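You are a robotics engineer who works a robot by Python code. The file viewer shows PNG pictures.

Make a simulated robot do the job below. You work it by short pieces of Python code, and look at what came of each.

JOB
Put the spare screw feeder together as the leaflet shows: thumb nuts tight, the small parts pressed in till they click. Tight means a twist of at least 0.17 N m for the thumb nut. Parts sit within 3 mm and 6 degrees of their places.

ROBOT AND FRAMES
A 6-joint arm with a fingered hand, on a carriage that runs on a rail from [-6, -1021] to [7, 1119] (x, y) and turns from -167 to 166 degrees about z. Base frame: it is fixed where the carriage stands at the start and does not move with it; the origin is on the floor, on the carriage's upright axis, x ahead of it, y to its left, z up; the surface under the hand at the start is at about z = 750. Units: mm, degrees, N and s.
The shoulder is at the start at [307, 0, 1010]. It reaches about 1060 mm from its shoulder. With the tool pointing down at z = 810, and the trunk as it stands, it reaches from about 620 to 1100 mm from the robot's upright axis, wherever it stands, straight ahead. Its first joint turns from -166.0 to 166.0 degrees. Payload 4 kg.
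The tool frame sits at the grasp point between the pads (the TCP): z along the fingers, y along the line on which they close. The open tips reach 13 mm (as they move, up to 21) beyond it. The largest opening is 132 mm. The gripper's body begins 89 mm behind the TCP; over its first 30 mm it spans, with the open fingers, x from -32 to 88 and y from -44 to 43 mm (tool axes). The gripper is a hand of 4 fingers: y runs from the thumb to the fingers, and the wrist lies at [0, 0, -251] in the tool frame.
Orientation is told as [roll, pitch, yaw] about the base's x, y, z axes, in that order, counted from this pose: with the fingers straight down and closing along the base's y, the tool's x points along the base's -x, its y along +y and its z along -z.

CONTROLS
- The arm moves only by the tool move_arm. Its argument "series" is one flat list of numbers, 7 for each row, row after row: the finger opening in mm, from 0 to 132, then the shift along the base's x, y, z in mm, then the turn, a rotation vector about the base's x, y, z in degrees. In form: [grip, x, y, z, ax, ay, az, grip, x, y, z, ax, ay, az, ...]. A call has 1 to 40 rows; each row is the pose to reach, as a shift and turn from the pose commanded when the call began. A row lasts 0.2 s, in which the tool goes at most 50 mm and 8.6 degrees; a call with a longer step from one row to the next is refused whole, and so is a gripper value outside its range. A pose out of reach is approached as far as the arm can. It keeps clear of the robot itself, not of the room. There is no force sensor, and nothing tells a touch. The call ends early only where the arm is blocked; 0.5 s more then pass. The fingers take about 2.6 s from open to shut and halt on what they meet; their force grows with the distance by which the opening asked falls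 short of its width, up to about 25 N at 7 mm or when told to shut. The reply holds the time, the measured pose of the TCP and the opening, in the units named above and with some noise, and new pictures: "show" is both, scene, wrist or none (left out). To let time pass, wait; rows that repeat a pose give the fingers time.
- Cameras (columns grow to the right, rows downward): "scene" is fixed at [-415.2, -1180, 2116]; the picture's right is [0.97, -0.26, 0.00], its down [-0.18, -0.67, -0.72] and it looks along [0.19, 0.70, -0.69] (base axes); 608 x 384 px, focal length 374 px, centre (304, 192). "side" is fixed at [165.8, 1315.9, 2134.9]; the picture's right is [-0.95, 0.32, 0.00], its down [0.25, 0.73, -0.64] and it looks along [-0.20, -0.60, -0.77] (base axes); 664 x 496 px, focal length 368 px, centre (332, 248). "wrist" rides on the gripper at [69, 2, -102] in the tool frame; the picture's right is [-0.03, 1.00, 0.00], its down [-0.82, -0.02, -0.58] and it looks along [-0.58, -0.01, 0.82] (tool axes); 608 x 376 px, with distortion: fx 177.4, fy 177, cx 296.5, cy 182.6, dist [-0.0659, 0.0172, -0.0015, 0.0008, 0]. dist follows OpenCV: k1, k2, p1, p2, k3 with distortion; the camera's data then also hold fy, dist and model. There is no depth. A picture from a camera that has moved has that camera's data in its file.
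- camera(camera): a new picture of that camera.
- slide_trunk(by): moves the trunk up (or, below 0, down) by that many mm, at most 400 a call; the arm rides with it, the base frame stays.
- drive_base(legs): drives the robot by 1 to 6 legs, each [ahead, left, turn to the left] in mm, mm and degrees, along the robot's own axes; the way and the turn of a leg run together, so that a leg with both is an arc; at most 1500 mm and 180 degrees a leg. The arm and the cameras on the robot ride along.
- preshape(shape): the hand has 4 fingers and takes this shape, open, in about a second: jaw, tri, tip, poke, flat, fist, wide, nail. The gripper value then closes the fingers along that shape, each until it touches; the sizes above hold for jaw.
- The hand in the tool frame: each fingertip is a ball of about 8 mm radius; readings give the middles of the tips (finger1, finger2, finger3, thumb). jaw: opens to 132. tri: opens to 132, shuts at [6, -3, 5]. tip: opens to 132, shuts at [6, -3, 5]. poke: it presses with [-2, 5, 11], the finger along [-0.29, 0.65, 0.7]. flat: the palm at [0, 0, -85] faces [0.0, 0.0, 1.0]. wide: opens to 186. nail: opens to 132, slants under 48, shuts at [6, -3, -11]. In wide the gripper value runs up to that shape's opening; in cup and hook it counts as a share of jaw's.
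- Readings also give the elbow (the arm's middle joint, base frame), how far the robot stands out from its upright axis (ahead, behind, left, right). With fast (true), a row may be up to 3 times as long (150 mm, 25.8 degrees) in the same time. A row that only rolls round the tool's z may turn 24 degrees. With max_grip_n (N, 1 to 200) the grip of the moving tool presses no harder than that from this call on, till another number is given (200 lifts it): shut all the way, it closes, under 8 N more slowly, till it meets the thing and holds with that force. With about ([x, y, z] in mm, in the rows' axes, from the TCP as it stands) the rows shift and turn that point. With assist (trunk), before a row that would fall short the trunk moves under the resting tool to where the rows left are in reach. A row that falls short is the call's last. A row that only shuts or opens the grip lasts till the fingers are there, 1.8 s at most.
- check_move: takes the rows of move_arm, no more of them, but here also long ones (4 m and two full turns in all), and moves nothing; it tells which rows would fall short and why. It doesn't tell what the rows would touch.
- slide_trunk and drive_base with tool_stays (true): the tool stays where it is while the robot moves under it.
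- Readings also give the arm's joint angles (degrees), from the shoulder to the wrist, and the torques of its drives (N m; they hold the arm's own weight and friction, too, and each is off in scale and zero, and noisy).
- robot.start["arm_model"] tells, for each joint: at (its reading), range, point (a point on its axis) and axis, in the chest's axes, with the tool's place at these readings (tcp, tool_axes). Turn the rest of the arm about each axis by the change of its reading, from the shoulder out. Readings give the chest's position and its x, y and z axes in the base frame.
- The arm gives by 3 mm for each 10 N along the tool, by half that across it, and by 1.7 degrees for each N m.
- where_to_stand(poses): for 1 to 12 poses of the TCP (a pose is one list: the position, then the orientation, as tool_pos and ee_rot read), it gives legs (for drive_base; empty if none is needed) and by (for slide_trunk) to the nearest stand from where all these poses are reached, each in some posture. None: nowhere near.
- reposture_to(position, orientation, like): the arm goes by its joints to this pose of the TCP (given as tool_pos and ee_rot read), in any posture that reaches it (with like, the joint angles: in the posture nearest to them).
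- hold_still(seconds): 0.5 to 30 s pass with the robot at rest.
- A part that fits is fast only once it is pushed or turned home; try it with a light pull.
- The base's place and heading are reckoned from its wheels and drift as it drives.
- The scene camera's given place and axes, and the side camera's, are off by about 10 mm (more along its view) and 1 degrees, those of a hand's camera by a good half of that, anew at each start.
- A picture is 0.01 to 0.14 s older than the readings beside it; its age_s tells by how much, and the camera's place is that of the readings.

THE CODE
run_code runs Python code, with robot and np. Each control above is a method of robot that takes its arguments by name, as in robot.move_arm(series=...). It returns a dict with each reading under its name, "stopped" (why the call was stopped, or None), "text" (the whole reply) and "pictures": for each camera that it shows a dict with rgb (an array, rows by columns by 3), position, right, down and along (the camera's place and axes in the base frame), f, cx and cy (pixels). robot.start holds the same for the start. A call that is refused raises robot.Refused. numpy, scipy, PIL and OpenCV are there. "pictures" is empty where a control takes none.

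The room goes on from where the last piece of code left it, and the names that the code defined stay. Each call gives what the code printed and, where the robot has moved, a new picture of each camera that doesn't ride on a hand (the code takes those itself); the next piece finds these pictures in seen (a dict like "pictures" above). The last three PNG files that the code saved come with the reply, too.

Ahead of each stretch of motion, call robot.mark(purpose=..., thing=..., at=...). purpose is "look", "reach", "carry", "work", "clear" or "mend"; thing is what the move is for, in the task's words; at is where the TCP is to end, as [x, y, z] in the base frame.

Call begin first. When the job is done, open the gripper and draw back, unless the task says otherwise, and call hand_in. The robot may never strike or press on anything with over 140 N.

Request:
begin()

```text
The code runs in /workdir/runs/start0.
t: 0.0
tool_pos: [575.1, 243.6, 1147.5]
ee_rot: [0.1, 0.0, 0.0]
grip_width: 131.8
shape: jaw
fingertips: [[18.3, 73.8, 5.4], [-18.1, 74.2, 5.1], [-17.4, -73.7, 4.5], [18.4, -74.2, 4.3]]
joint angles: [-42.3, -7.4, 0.0, 109.0, 0.0, 78.4, -47.7]
joint torques: [0.67, -6.67, 0.55, -8.82, -0.04, 0.12, -0.11]
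elbow: [297.1, -8.0, 1435.8]
trunk travel left (down, up): [-325.0, 303.0]
robot x, y, heading: [0.8, -2.0, -0.1]
stands out: [629.0, 300.0, 1350.0, 1252.0]
chest position: [307.0, -0.8, 1009.7]
chest axes: [[1.0, 0.0, 0.0], [0.0, 1.0, 0.0], [0.0, 0.0, 1.0]]
at 0 s; pictures: scene, side
```

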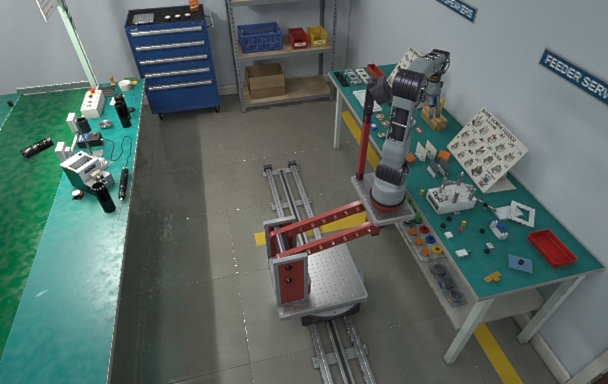

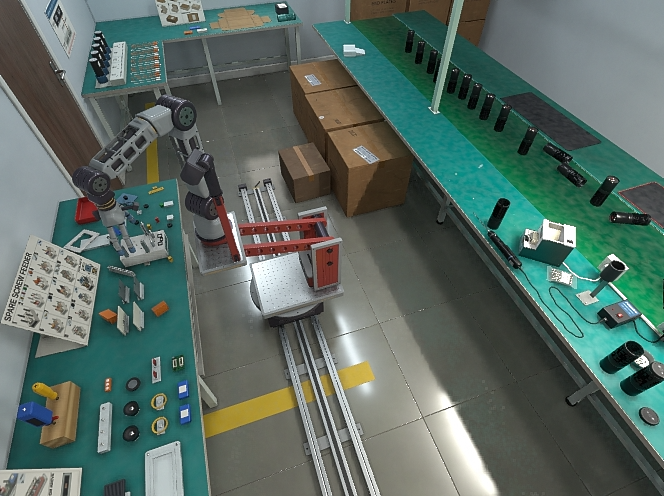

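```python
from PIL import Image
import cv2, json
print({k:(v if k not in('pictures','text') else None) for k,v in robot.start.items()})
def sv(a,n,s=1,box=None):
    im=Image.fromarray(a)
    if box: im=im.crop(box)
    im=im.resize((int(im.width*s),int(im.height*s)),Image.LANCZOS); im.save(n)
r=robot.camera(camera='wrist')
print(r.keys()); 
p=r['pictures']['wrist']; print({k:v for k,v in p.items() if k!='rgb'})
sv(p['rgb'],'w.png',2.5)
sc=robot.start['pictures']['scene']; sd=robot.start['pictures']['side']
sv(sc['rgb'],'sc.png',5,(380,80,608,310))
sv(sd['rgb'],'sd.png',5,(0,170,220,400))
```

```text
{'stopped': None, 'text': None, 't': 0.0, 'tool_pos': [575.1, 243.6, 1147.5], 'ee_rot': [0.1, 0.0, 0.0], 'grip_width': 131.8, 'shape': 'jaw', 'fingertips': [[18.3, 73.8, 5.4], [-18.1, 74.2, 5.1], [-17.4, -73.7, 4.5], [18.4, -74.2, 4.3]], 'joint angles': [-42.3, -7.4, 0.0, 109.0, 0.0, 78.4, -47.7], 'joint torques': [0.67, -6.67, 0.55, -8.82, -0.04, 0.12, -0.11], 'elbow': [297.1, -8.0, 1435.8], 'trunk travel left (down, up)': [-325.0, 303.0], 'robot x, y, heading': [0.8, -2.0, -0.1], 'stands out': [629.0, 300.0, 1350.0, 1252.0], 'chest position': [307.0, -0.8, 1009.7], 'chest axes': [[1.0, 0.0, 0.0], [0.0, 1.0, 0.0], [0.0, 0.0, 1.0]], 'pictures': None, 'arm_model': {'at': [-42.29, -7.39, 0.0, 108.95, 0.0, 78.44, -47.71], 'range': [[-164.0, 164.0], [-84.0, 118.0], [0.0, 0.0], [2.0, 147.0], [-164.0, 164.0], [-115.0, 115.0], [-172.0, 172.0]], 'point': [[0.0, 0.0, -162.5], [0.0, 0.0, 0.0], [-12.1, -11.0, 126.1], [-11.0, -10.0, 425.6], [82.2, 74.8, 440.7], [267.5, 243.3, 389.5], [267.5, 243.3, 319.5]], 'axis': [[0.0, 0.0, -1.0], [-0.6729, 0.7397, 0.0], [0.0, 0.0, 0.0], [-0.6729, 0.7397, 0.0], [0.7247, 0.6593, -0.2005], [-0.673, 0.7397, -0.0001], [0.0, -0.0001, -1.0]], 'slides': [False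, False, False, False, False, False, False], 'tcp': [267.5, 243.3, 138.1], 'tool_axes': [[-1.0, 0.0, 0.0], [0.0, 1.0, -0.0001], [0.0, -0.0001, -1.0]]}}
dict_keys(['stopped', 'text', 'taken', 'pictures'])
{'position': array([ 505.8,  245. , 1248.5]), 'right': array([2.550e-02, 9.997e-01, 5.000e-04]), 'down': array([ 0.8162, -0.0211,  0.5775]), 'along': array([ 0.5773, -0.0144, -0.8164]), 'f': 177.4, 'cx': 296.5, 'cy': 182.6, 'fy': 177.0, 'dist': array([-0.0659,  0.0172, -0.0015,  0.0008,  0.    ]), 'model': 'radial', 'age_s': 0.044}
at 0 s; pictures: w.png, sc.png, sd.png
```

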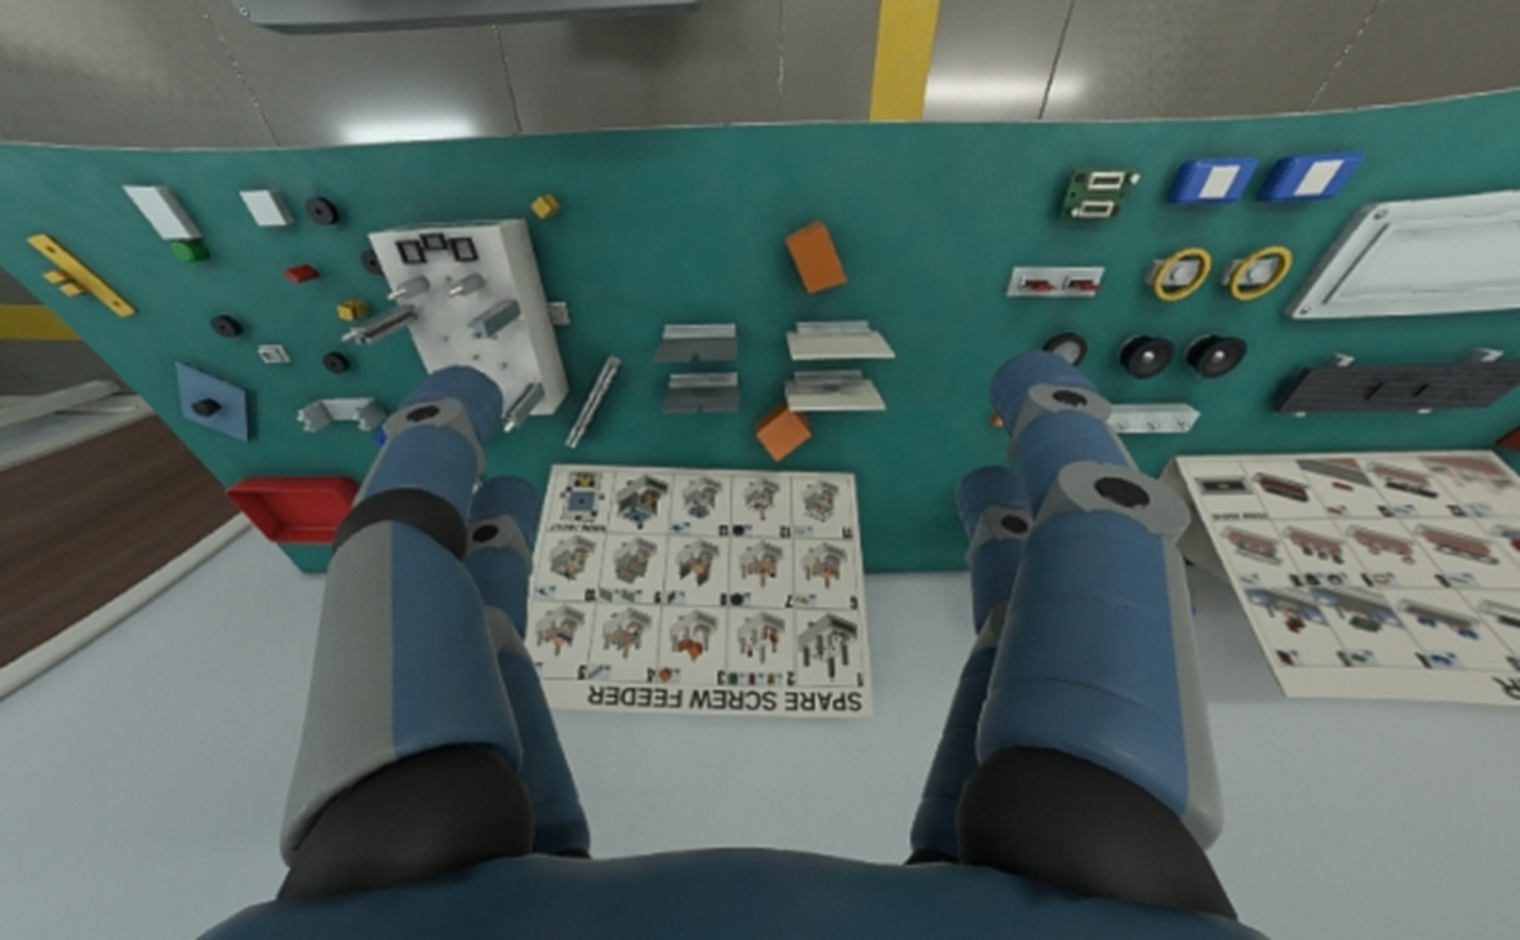

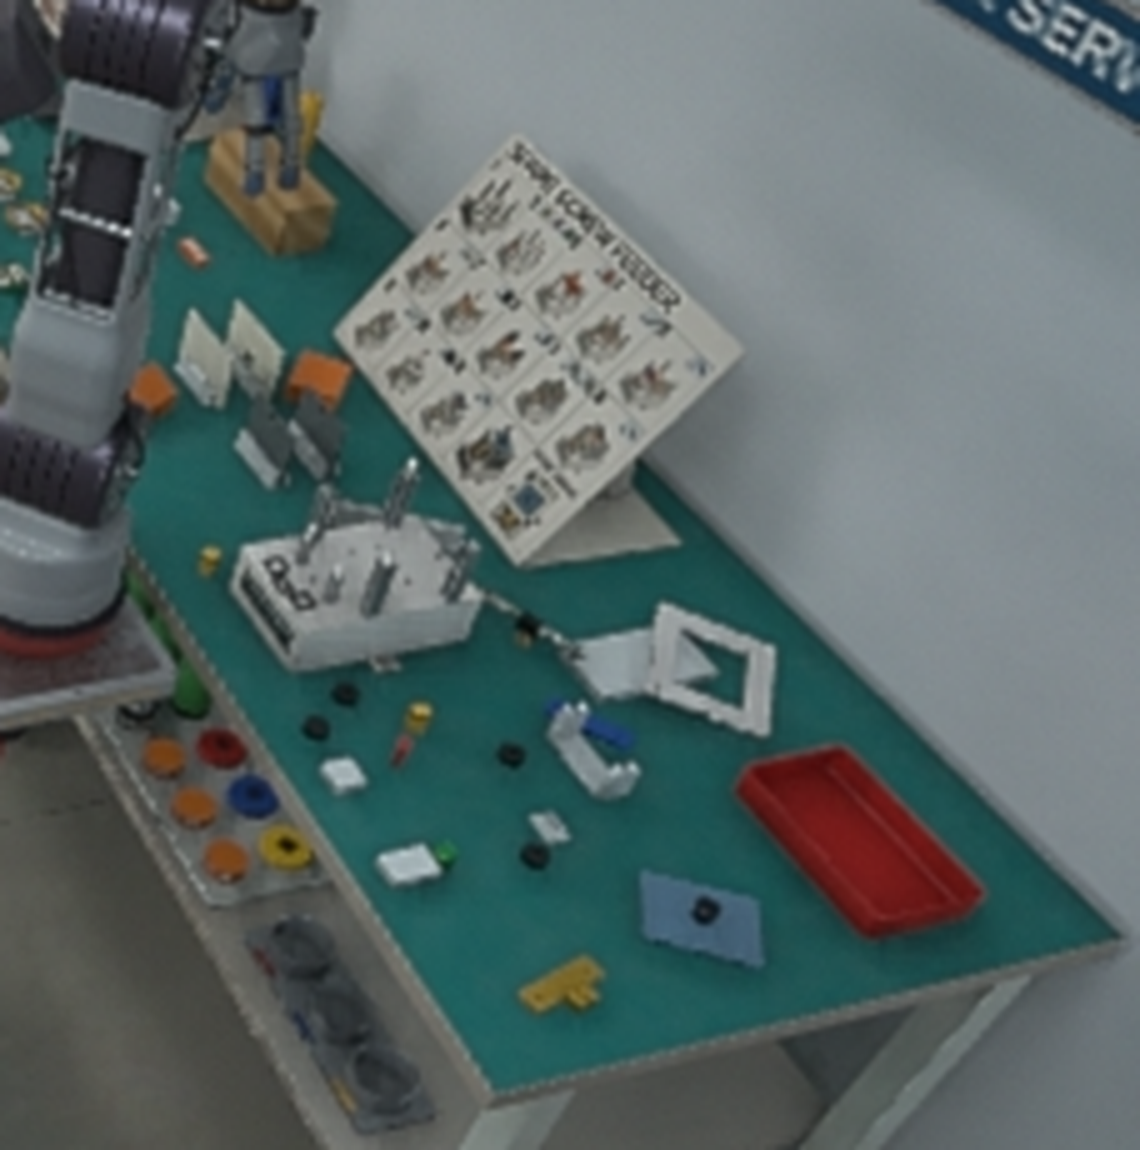

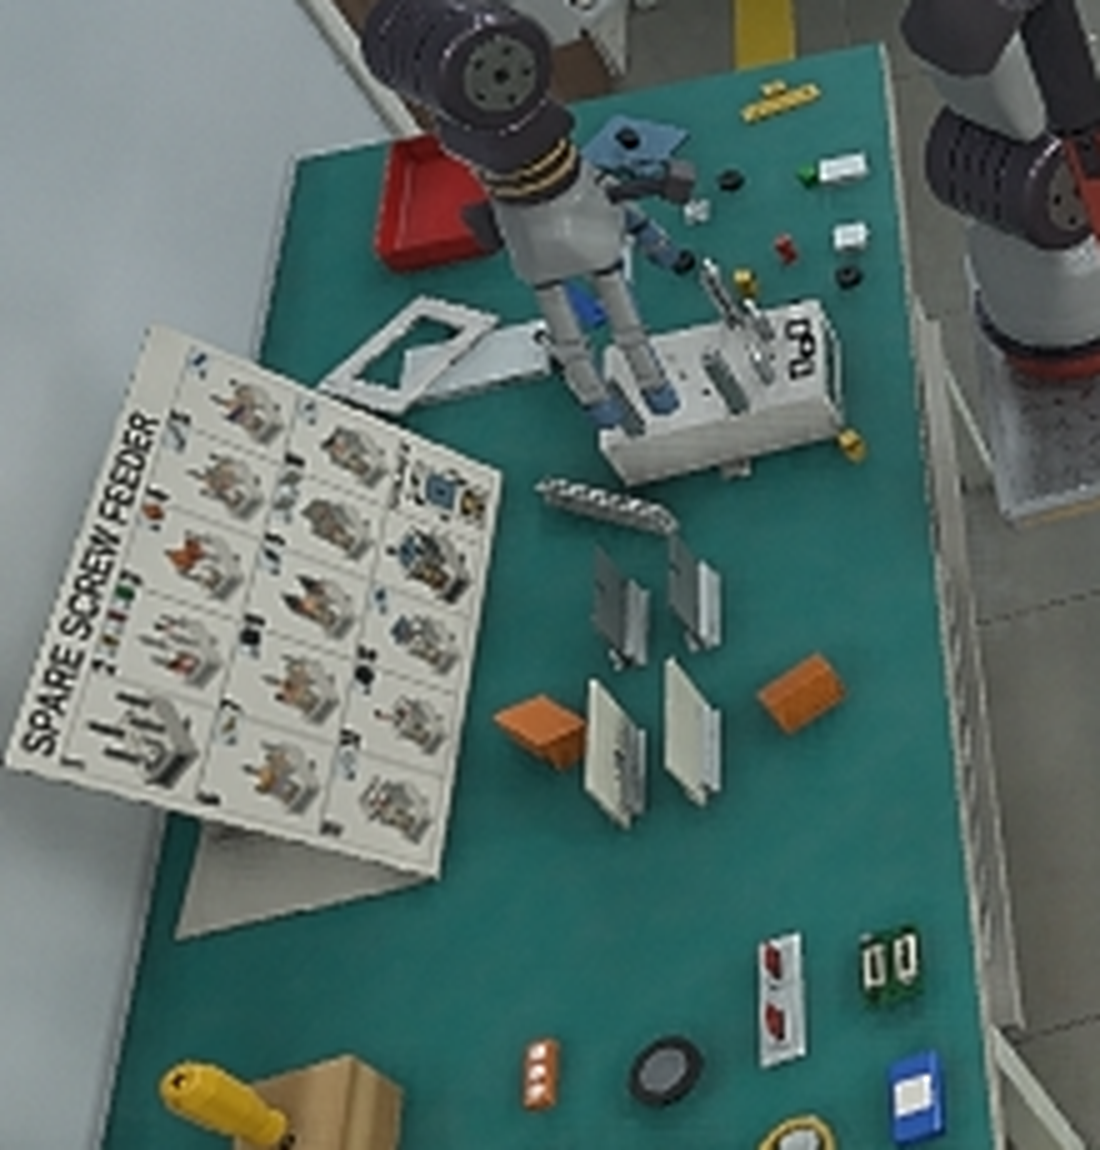

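```python
from scipy.spatial.transform import Rotation as Rot
from scipy.optimize import least_squares
W0=p
def K(c): return np.array([[c['f'],0,c['cx']],[0,c.get('fy',c['f']),c['cy']],[0,0,1.]])
def Rc(c):
    M=np.array([c['right'],c['down'],c['along']],float); u,s,vt=np.linalg.svd(M); return u@vt
def dist(c): return np.array(c['dist'],float) if c.get('dist') is not None else np.zeros(5)
def ray(c,uv):
    n=cv2.undistortPointsIter(np.array([[uv]],float),K(c),dist(c),None,None,(cv2.TERM_CRITERIA_COUNT|cv2.TERM_CRITERIA_EPS,100,1e-9))[0,0]
    d=Rc(c).T@np.array([n[0],n[1],1]); return np.array(c['position'],float),d/np.linalg.norm(d)
def onz(c,uv,z):
    o,d=ray(c,uv); return o+d*(z-o[2])/d[2]
def proj(c,P):
    P=np.atleast_2d(np.array(P,float)); Q=(P-np.array(c['position']))@Rc(c).T
    x=Q[:,0]/Q[:,2]; y=Q[:,1]/Q[:,2]; k=dist(c); r2=x*x+y*y
    f=1+k[0]*r2+k[1]*r2**2+k[4]*r2**3
    xd=x*f+2*k[2]*x*y+k[3]*(r2+2*x*x); yd=y*f+k[2]*(r2+2*y*y)+2*k[3]*x*y
    return np.c_[c['f']*xd+c['cx'],c.get('fy',c['f'])*yd+c['cy']]
def tri(obs):
    A=np.zeros((3,3));b=np.zeros(3);rs=[]
    for c,uv in obs:
        o,d=ray(c,uv);M=np.eye(3)-np.outer(d,d);A+=M;b+=M@o;rs.append((o,M))
    P=np.linalg.solve(A,b); return P,[round(float(np.linalg.norm(M@(P-o))),1) for o,M in rs]
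def un(uv,s,o=(0,0)): return ((uv[0]+.5)/s-.5+o[0],(uv[1]+.5)/s-.5+o[1])
np.set_printoptions(precision=1,suppress=True,linewidth=150)
print(tri([(W0,un((553,465),2.5)),(sd,un((502,470),5,(0,170))),(sc,un((520,565),5,(380,80)))]))
print(tri([(W0,un((856,474),2.5)),(sd,un((440,878),5,(0,170))),(sc,un((333,330),5,(380,80)))]))
print(tri([(W0,un((873,715),2.5)),(sd,un((5,765),5,(0,170))),(sc,un((517,133),5,(380,80)))]))
print(tri([(sd,un((152,325),5,(0,170))),(sc,un((745,350),5,(380,80)))]))
for n,uv in dict(basefl=(370,233),basefr=(527,220),orange1=(815,260),orange2=(783,430),yel=(544,207),ybar=(80,275),blue=(212,402),rail=(592,400),edge=(700,127)).items():
    print(n,onz(W0,un(uv,2.5),750 if n[:4]!='base' else 800))
# average several frames
def avg(cam,n=8):
    ps=[robot.camera(camera=cam)['pictures'][cam] for i in range(n)]
    c=dict(ps[0]); c['rgb']=np.mean([q['rgb'].astype(float) for q in ps],0).round().astype(np.uint8)
    for k in('position','right','down','along'): c[k]=np.mean([q[k] for q in ps],0)
    return c
W0=avg('wrist'); SD0=avg('side'); SC0=avg('scene')
sv(W0['rgb'][::-1,::-1].copy(),'w.png',8,(608-360,376-295,608-200,376-175))
```

```text
(array([874.1, -35.9, 740.6]), [2.0, 0.9, 1.8])
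(array([899.5, 394.5, 740. ]), [5.8, 3.4, 5.4])
(array([1052.3,  381.2, 1002.4]), [8.1, 3.4, 6.4])
(array([1027.3,  -38.9,  998.8]), [0.7, 0.7])
basefl [ 553.9 -109.   800. ]
basefr [550.8  46.3 800. ]
orange1 [604.6 319.8 750. ]
orange2 [815.6 291.5 750. ]
yel [544.9  44.9 750. ]
ybar [ 592.3 -496.2  750. ]
blue [ 750.5 -474.8  750. ]
rail [764.2  47.8 750. ]
edge [484.8 206.9 750. ]
at 0 s; pictures: w.png
```

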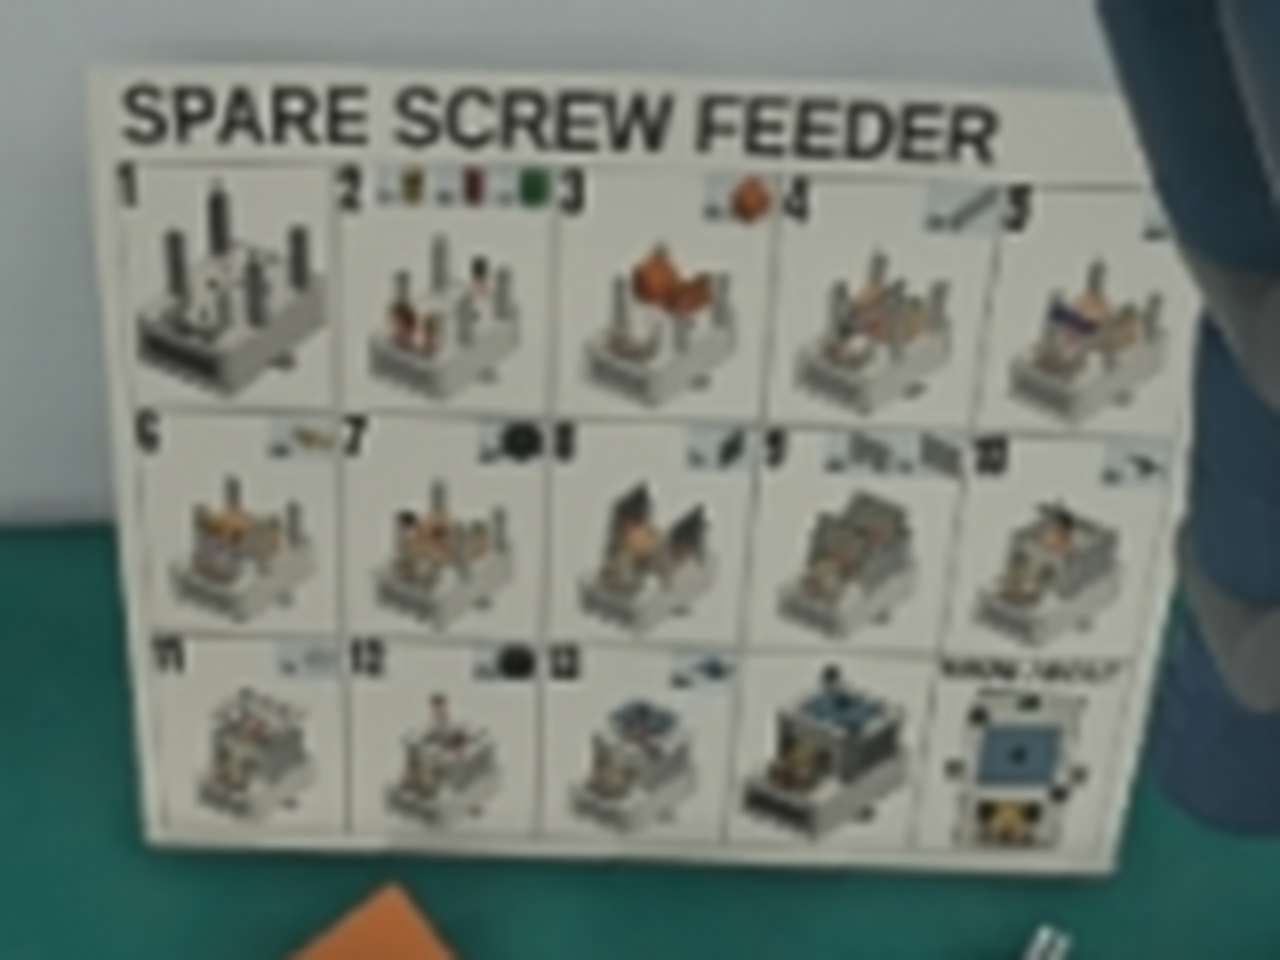

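```python
import time, pickle
from scipy.spatial.transform import Slerp
R0=np.diag([-1.,1,-1])
def RR(roll=0,pitch=0,yaw=0): return Rot.from_euler('xyz',[roll,pitch,yaw],degrees=True).as_matrix()@R0
def eul(R): return Rot.from_matrix(R@R0.T).as_euler('xyz',degrees=True)
S=dict(p=np.array([574.8,243.0,1147.6]),R=RR(),g=132.,last=robot.start)
AM=robot.start['arm_model']
def fk(q,chest=(307,-.8,1009.7),cR=np.eye(3)):
    T=np.eye(4); pts=[]
    for i in range(7):
        a=np.array(AM['axis'][i]); 
        if np.linalg.norm(a)<.5: continue
        Rm=Rot.from_rotvec(a/np.linalg.norm(a)*np.radians(q[i]-AM['at'][i])).as_matrix(); pt=np.array(AM['point'][i])
        M=np.eye(4);M[:3,:3]=Rm;M[:3,3]=pt-Rm@pt; T=T@M
    return np.array(chest)+cR@(T[:3,:3]@np.array(AM['tcp'])+T[:3,3]), cR@T[:3,:3]@np.array(AM['tool_axes']).T
def ik(P,R,q0=None,chest=None,cR=None):
    L=S['last']; q0=np.array(L['joint angles'] if q0 is None else q0,float); idx=[0,1,3,4,5,6]
    chest=L['chest position'] if chest is None else chest; cR=np.array(L['chest axes']).T if cR is None else cR
    def f(x):
        q=np.zeros(7);q[idx]=x;p_,R_=fk(q,chest,cR);return np.r_[p_-P,200*Rot.from_matrix(R_@R.T).as_rotvec()]
    s=least_squares(f,q0[idx]); q=np.zeros(7);q[idx]=s.x; return q,round(np.linalg.norm(s.fun),1)
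def row(P,R,g): return [float(g)]+list(map(float,np.array(P)-S['p']))+list(map(float,np.degrees(Rot.from_matrix(R@S['R'].T).as_rotvec())))
def plan(wps,v=40,w=7.5,blend=25):
    """wps: (P,R,g[,v]); rounded corners, eased ends"""
    Ps=[S['p']];Rs=[S['R']];gs=[S['g']];vs=[]
    for wp in wps:
        Ps.append(np.array(wp[0],float) if wp[0] is not None else Ps[-1]);Rs.append(wp[1] if wp[1] is not None else Rs[-1]);gs.append(wp[2] if wp[2] is not None else gs[-1]);vs.append(wp[3] if len(wp)>3 else v)
    T=[0]
    for i in range(len(vs)):
        rv=np.degrees(Rot.from_matrix(Rs[i+1]@Rs[i].T).as_rotvec())
        T.append(T[-1]+max(np.linalg.norm(Ps[i+1]-Ps[i])/vs[i],np.linalg.norm(rv)/w,abs(gs[i+1]-gs[i])/12,.3))
    n=int(np.ceil(T[-1]-1e-6)); ts=np.arange(1,n+1)*T[-1]/n
    sl=Slerp(T,Rot.from_matrix(np.array(Rs))); Ps=np.array(Ps)
    out=[]
    for t in ts:
        t=min(t,T[-1]); out.append((np.array([np.interp(t,T,Ps[:,k]) for k in range(3)]),sl(t).as_matrix(),float(np.interp(t,T,gs))))
    return out
LOG=[]
def brief(r):
    print('t',r.get('t'),'pos',r['tool_pos'],'rot',r['ee_rot'],'grip',r['grip_width'],'| cmd',S['p'],eul(S['R']),'| q',r['joint angles'],'stopped:',r['stopped'])
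def run(poses,quiet=False,**kw):
    for k in range(0,len(poses),40):
        ch=poses[k:k+40]
        r=robot.move_arm(series=sum([row(*x) for x in ch],[]),**kw)
        S['p'],S['R'],S['g']=np.array(ch[-1][0],float),ch[-1][1],ch[-1][2]; S['last']=r; LOG.append(r)
        if r['stopped'] or 'short' in r['text']:
            print('!!!',r['text']); S['p']=np.array(r['tool_pos']);S['R']=RR(*r['ee_rot']); raise RuntimeError('stopped')
    if not quiet: brief(r)
    return r
def go(*wps,v=40,w=7.5,**kw): return run(plan(wps,v,w),**kw)
def chk(*wps):
    rows=[];g=S['g']
    for wp in wps: rows+=row(wp[0],wp[1],wp[2] if len(wp)>2 and wp[2] is not None else g)
    r=robot.check_move(series=rows); print(r['text']); return r
PICS={}
def snap(name,n=6):
    c=avg('wrist',n); L=S['last']; c['tp']=np.array(L['tool_pos']);c['tR']=RR(*L['ee_rot']);c['cmd']=(S['p'].copy(),S['R'].copy());c['tips']=L.get('fingertips');c['g']=L['grip_width'];c['base']=L.get('robot x, y, heading')
    PICS[name]=c; return c
snap('start')
BL=np.array([899.5,394.5,742]);BR=np.array([874,-36,742]);TL=np.array([1053,385,1001]);TR=np.array([1027,-43,1001])
lu=(BR-BL)/np.linalg.norm(BR-BL); lv=(TL+TR-BL-BR)/2; print(np.linalg.norm(lv)); lv-=lu*(lu@lv); lv/=np.linalg.norm(lv); ln=np.cross(lu,lv); print(lu*100,lv*100,ln*100)
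CAM=np.array([69,2,-102.])
def viewpose(u,v,d,pitch=-24):
    R=RR(0,pitch,-3.4); C=BL+lu*u+lv*v+ln*d; return C-R@CAM,R
for u in(90,215,340):
    P,R=viewpose(u,150,180); print(P,R[:,2]*100,ik(P,R), [(P+R@np.array(t)-BL)@ln for t in robot.start['fingertips']])
chk(viewpose(90,150,180),viewpose(340,150,180))
```

```text
301.0558503002391
[ -5.9 -99.8   0. ] [50.9 -3.  86. ] [-85.9   5.1  51. ]
[920.1 301.1 897.7] [ 40.6  -2.4 -91.4] (array([-31.1,  35.5,   0. ,  93.4, -24.7,  33.5, -37. ]), np.float64(0.0)) [np.float64(63.05707006379559), np.float64(42.24110646443761), np.float64(43.15799545902044), np.float64(64.03463182781766)]
[912.8 176.3 897.7] [ 40.6  -2.4 -91.4] (array([-20. ,  28.8,   0. , 105.6, -22.4,  25. , -47.9]), np.float64(0.0)) [np.float64(63.057070063795514), np.float64(42.24110646443753), np.float64(43.15799545902036), np.float64(64.03463182781758)]
[905.4  51.5 897.7] [ 40.6  -2.4 -91.4] (array([ -6.7,  25. ,   0. , 112.4, -12.4,  19.4, -69. ]), np.float64(0.0)) [np.float64(63.05707006379553), np.float64(42.24110646443755), np.float64(43.157995459020384), np.float64(64.03463182781759)]
every row is in reach
fingertips at the last pose, as now bent (base frame): [[895.0, 127.0, 886.0], [928.0, 125.0, 901.0], [919.0, -23.0, 901.0], [886.0, -21.0, 887.0]]
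at 0 s; pictures: scene, side
```

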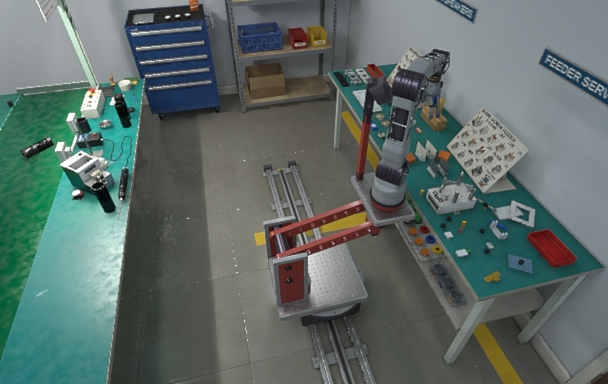

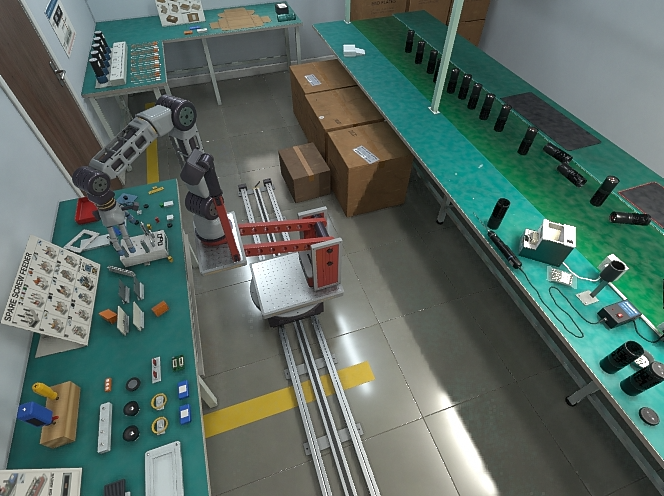

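```python
P,R=viewpose(90,150,175)
robot.mark(purpose='look',thing='leaflet',at=P.tolist())
go(([690,265,990],RR(0,-6,-1),132)); c1=snap('a1')
go((P,R,132)); c2=snap('L1',12)
sv(c1['rgb'][::-1,::-1].copy(),'a.png',2.5)
sv(c2['rgb'][::-1,::-1].copy(),'b.png',2.5)
```

```text
t 1.6 pos [689.3, 266.5, 990.8] rot [-0.2, -6.0, -0.8] grip 131.8 | cmd [690. 265. 990.] [ 0. -6. -1.] | q [-36.9, 10.0, 0.0, 114.6, -4.8, 50.7, -49.4] stopped: None
t 3.5 pos [923.4, 299.7, 896.1] rot [0.1, -23.7, -3.6] grip 131.8 | cmd [924.4 300.8 895.1] [  0.  -24.   -3.4] | q [-30.7, 36.0, 0.0, 92.6, -23.9, 33.7, -37.9] stopped: None
at 4 s; pictures: scene, side, a.png, b.png
```

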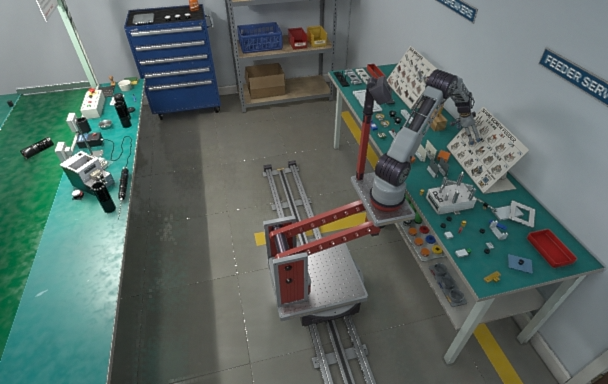

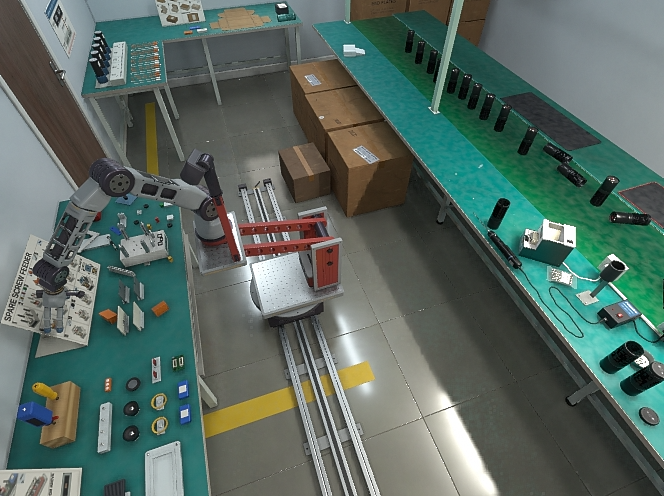

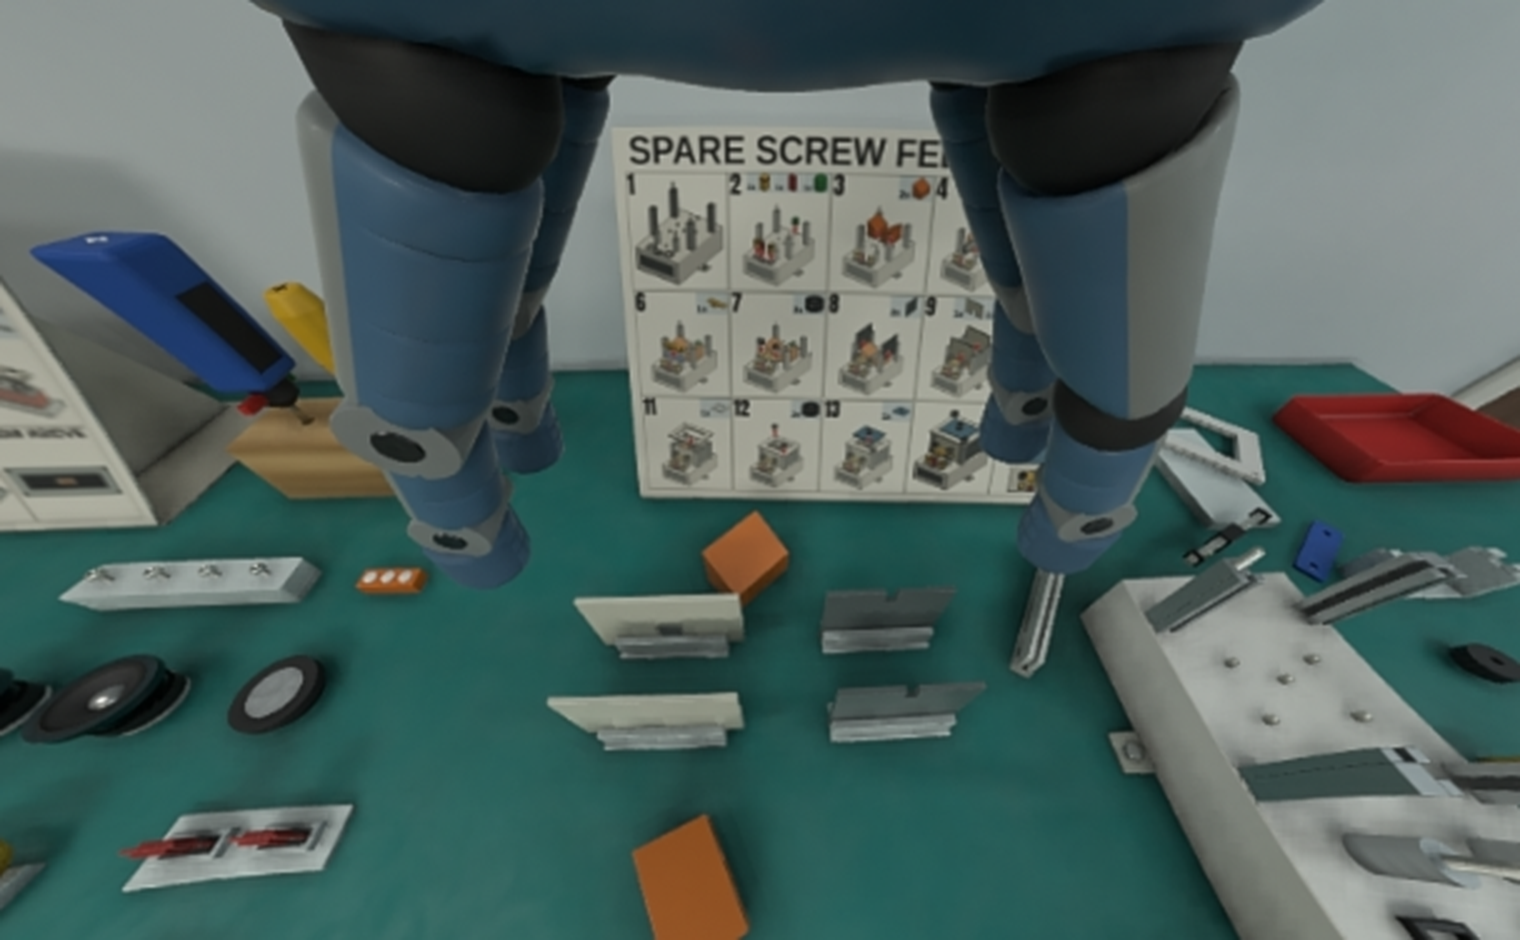

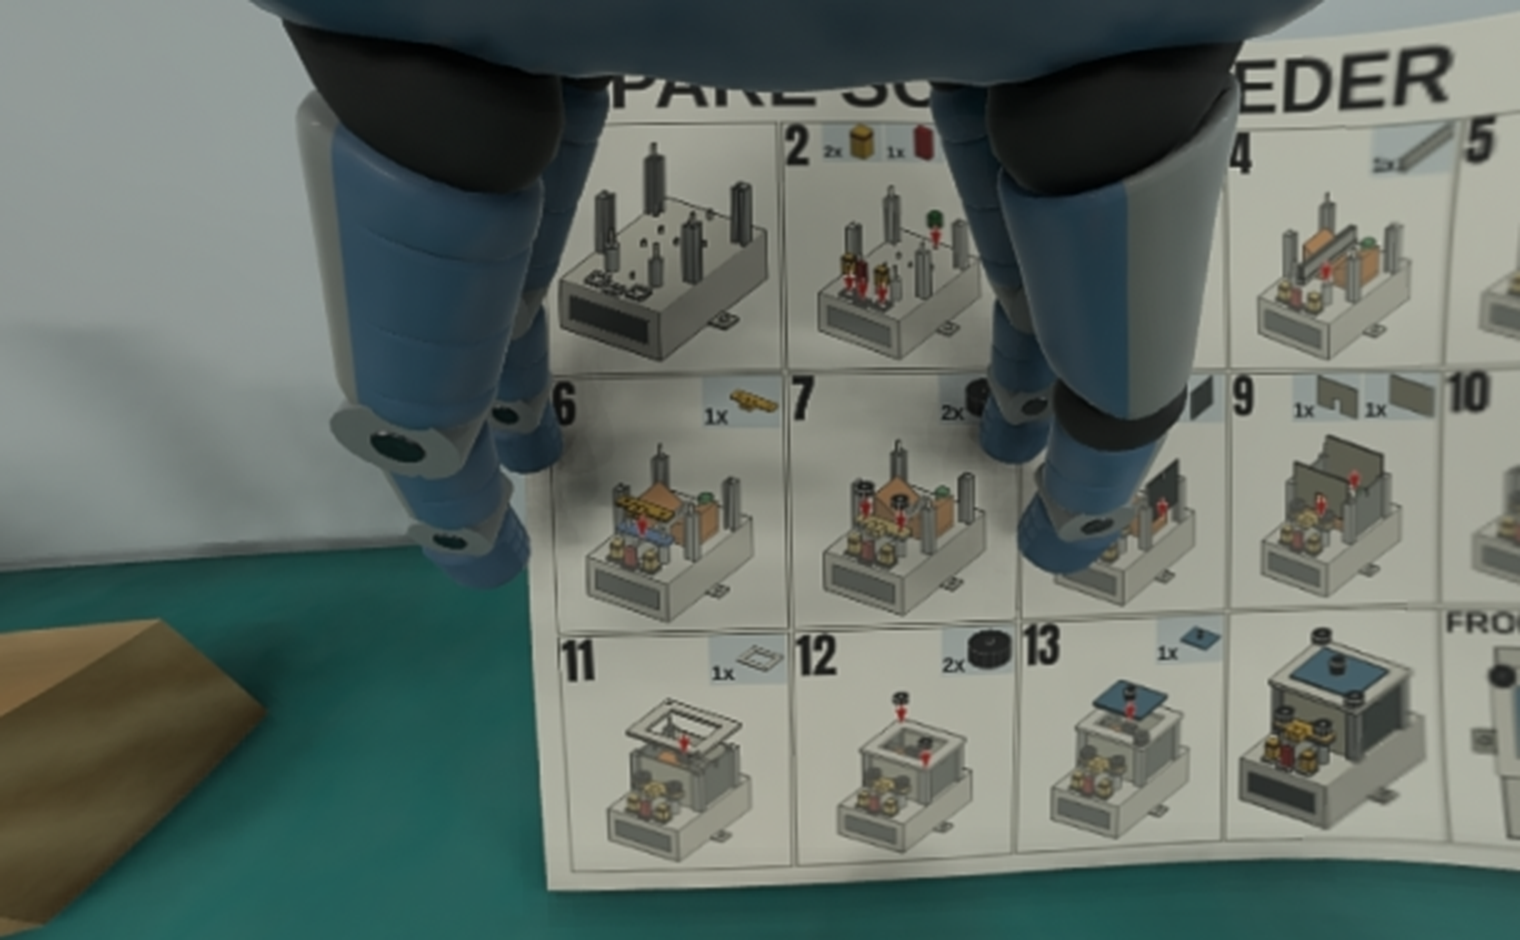

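```python
def fl(uv,s=2.5,o=(0,0)):
    u,v=un(uv,s,o); return (607-u,375-v)
def F(c): return c['rgb'][::-1,::-1].copy()
pts=[]
for a,b in [((641,496),(548,889)),((729,292),(786,373)),((733,398),(791,631)),((822,399),(1018,619)),((820,492),(1015,852)),((906,492),(1224,840)),((727,173),(781,123))]:
    P,e=tri([(c1,fl(a)),(c2,fl(b))]); print(P,e,(P-BL)@lu,(P-BL)@lv,(P-BL)@ln)
sv(F(c2),'a.png',8,(210,40,400,155))
sv(F(c2),'b.png',8,(210,145,400,260))
sv(F(c2),'c.png',6,(330,240,590,350))
```

```text
[880.8 388.2 761.1] [0.2, 0.2] 7.3779384070236835 7.0869411855429965 25.453771687386727
[967.1 294.6 916.1] [0.8, 0.8] 95.70595971056494 187.22275597675423 25.628198009993415
[921.  296.7 842. ] [0.8, 0.8] 96.38679351450675 99.96794078453173 27.548059196944866
[917.3 218.4 841.8] [0.1, 0.1] 174.77705847510046 100.22635996278271 26.65649915679158
[875.3 219.4 765. ] [0.3, 0.3] 176.26517992242654 12.737628449107989 23.584602897478092
[871.  138.8 765. ] [1.1, 1.1] 256.9295007863988 13.023237821957274 23.17987650396693
[1011.5  291.6  992.4] [0.8, 0.8] 96.07689323841791 275.5173968655464 26.202758687770448
at 4 s; pictures: a.png, b.png, c.png
```

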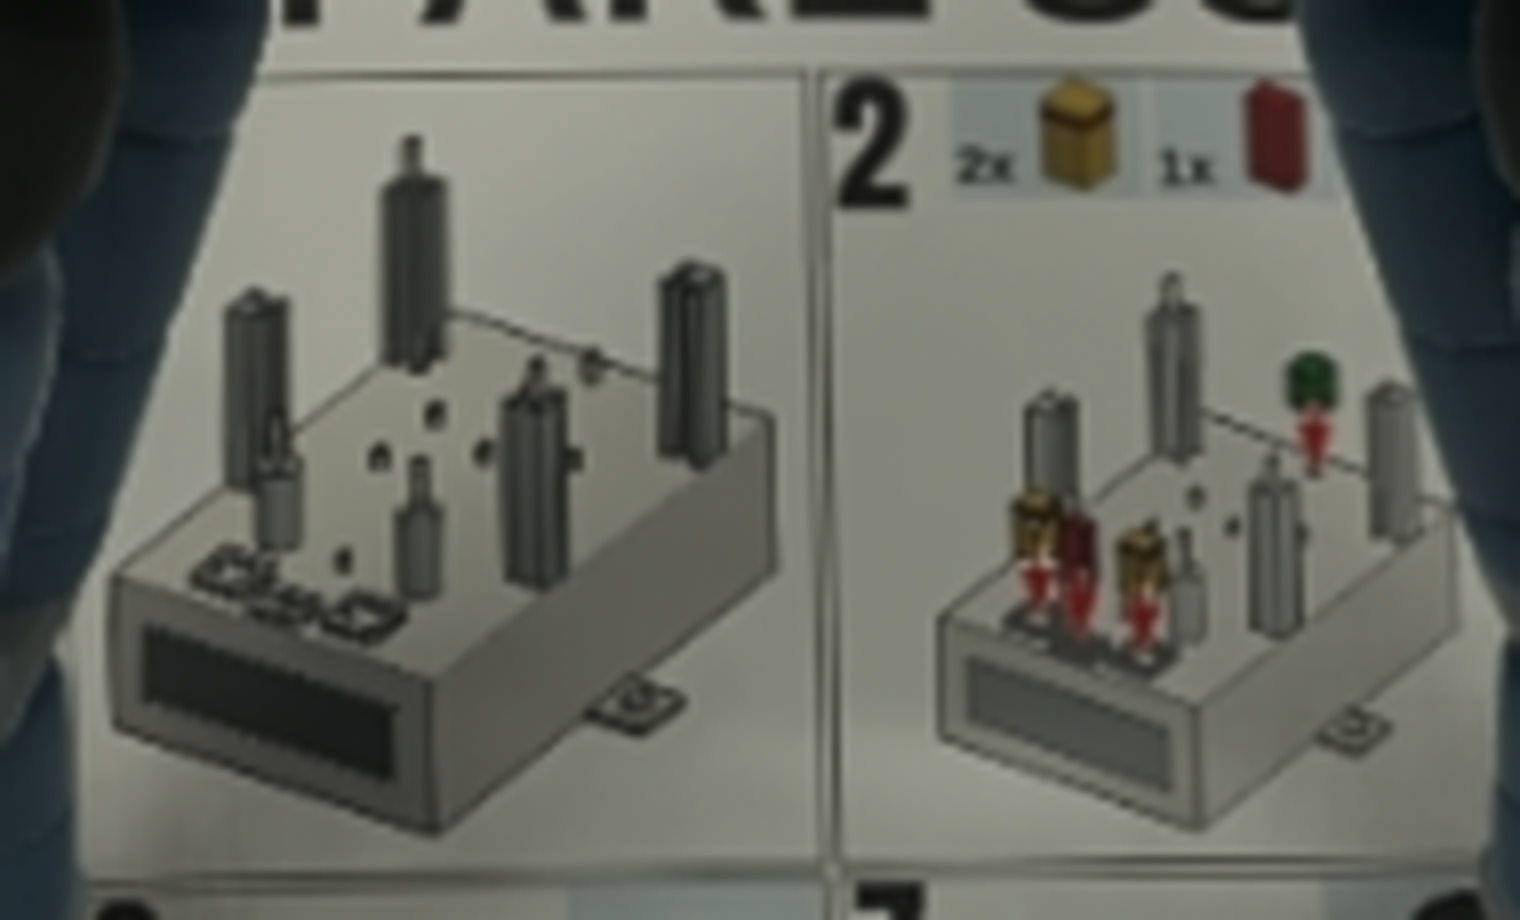

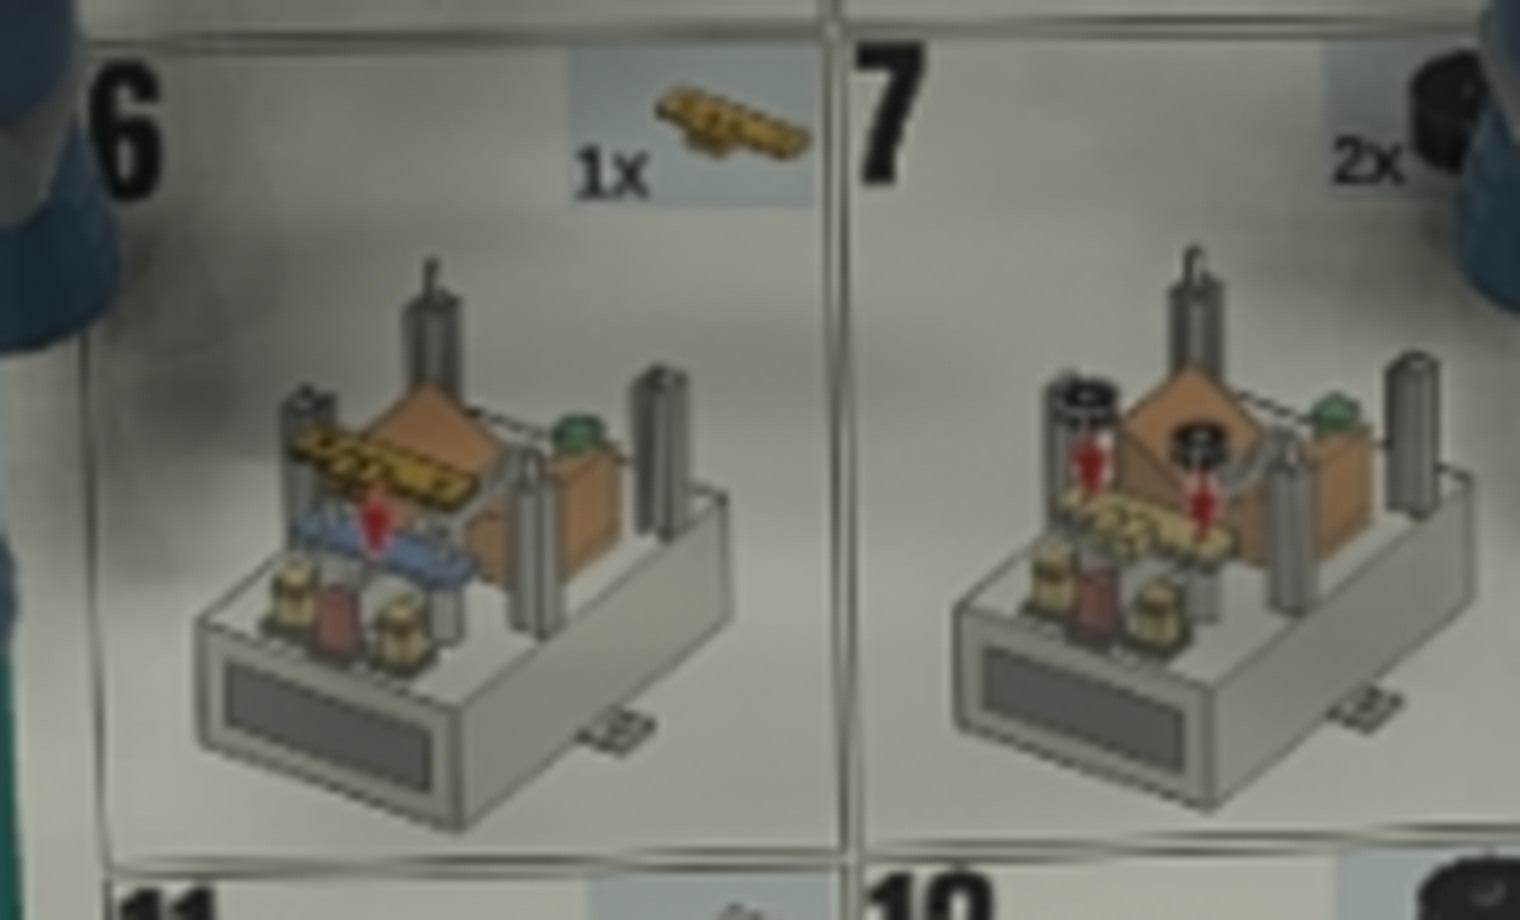

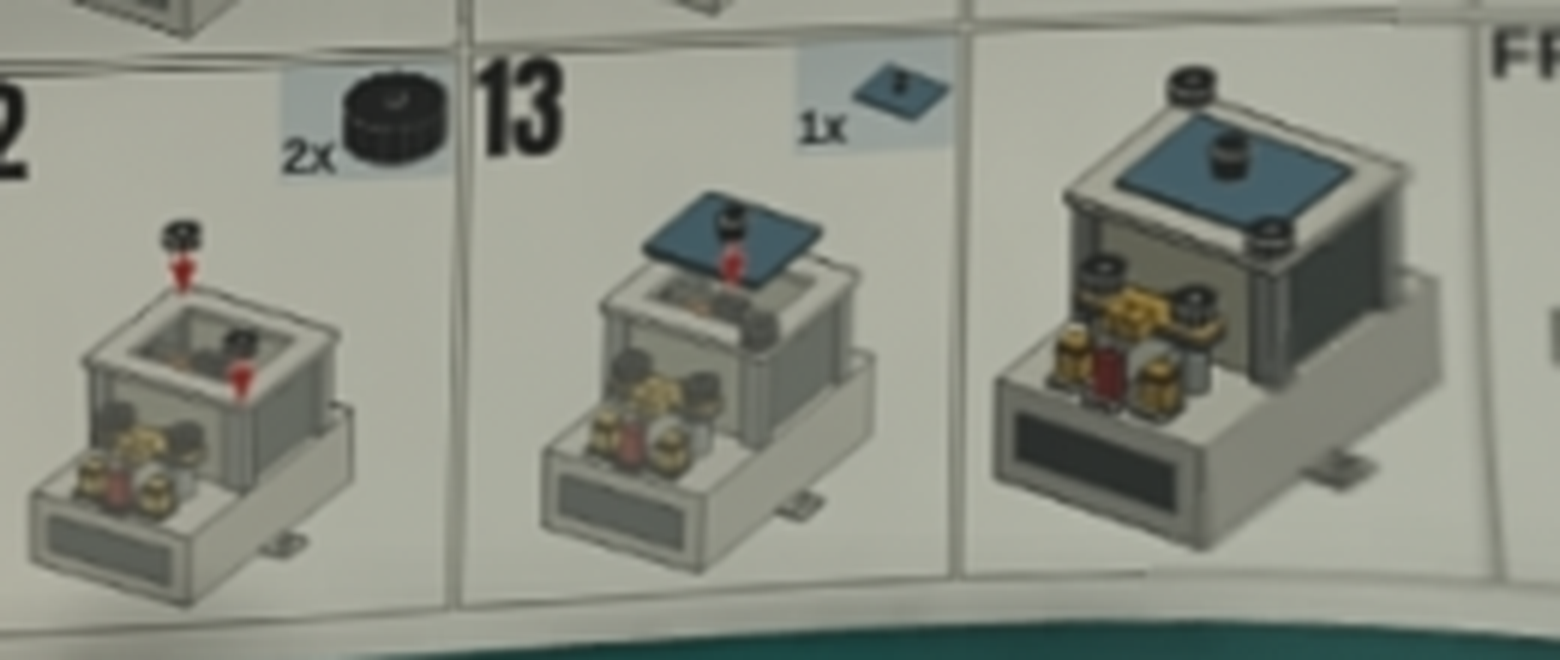

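```python
P,R=viewpose(330,150,175)
robot.mark(purpose='look',thing='leaflet',at=P.tolist())
go(viewpose(210,150,175)+(132,)); c3=snap('L2',12)
go((P,R,132)); c4=snap('L3',12)
sv(F(c3),'a.png',2.5); sv(F(c4),'b.png',2.5)
```

```text
t 4.5 pos [919.4, 181.1, 896.0] rot [0.3, -23.9, -3.5] grip 131.8 | cmd [917.3 181.1 895.1] [  0.  -24.   -3.4] | q [-20.1, 29.6, 0.0, 104.3, -21.3, 25.4, -48.8] stopped: None
t 5.6 pos [910.2, 61.9, 897.8] rot [0.3, -23.8, -3.5] grip 131.8 | cmd [910.2  61.3 895.1] [  0.  -24.   -3.4] | q [-7.6, 25.8, 0.0, 111.1, -12.3, 20.1, -68.3] stopped: None
at 6 s; pictures: scene, side, a.png, b.png
```

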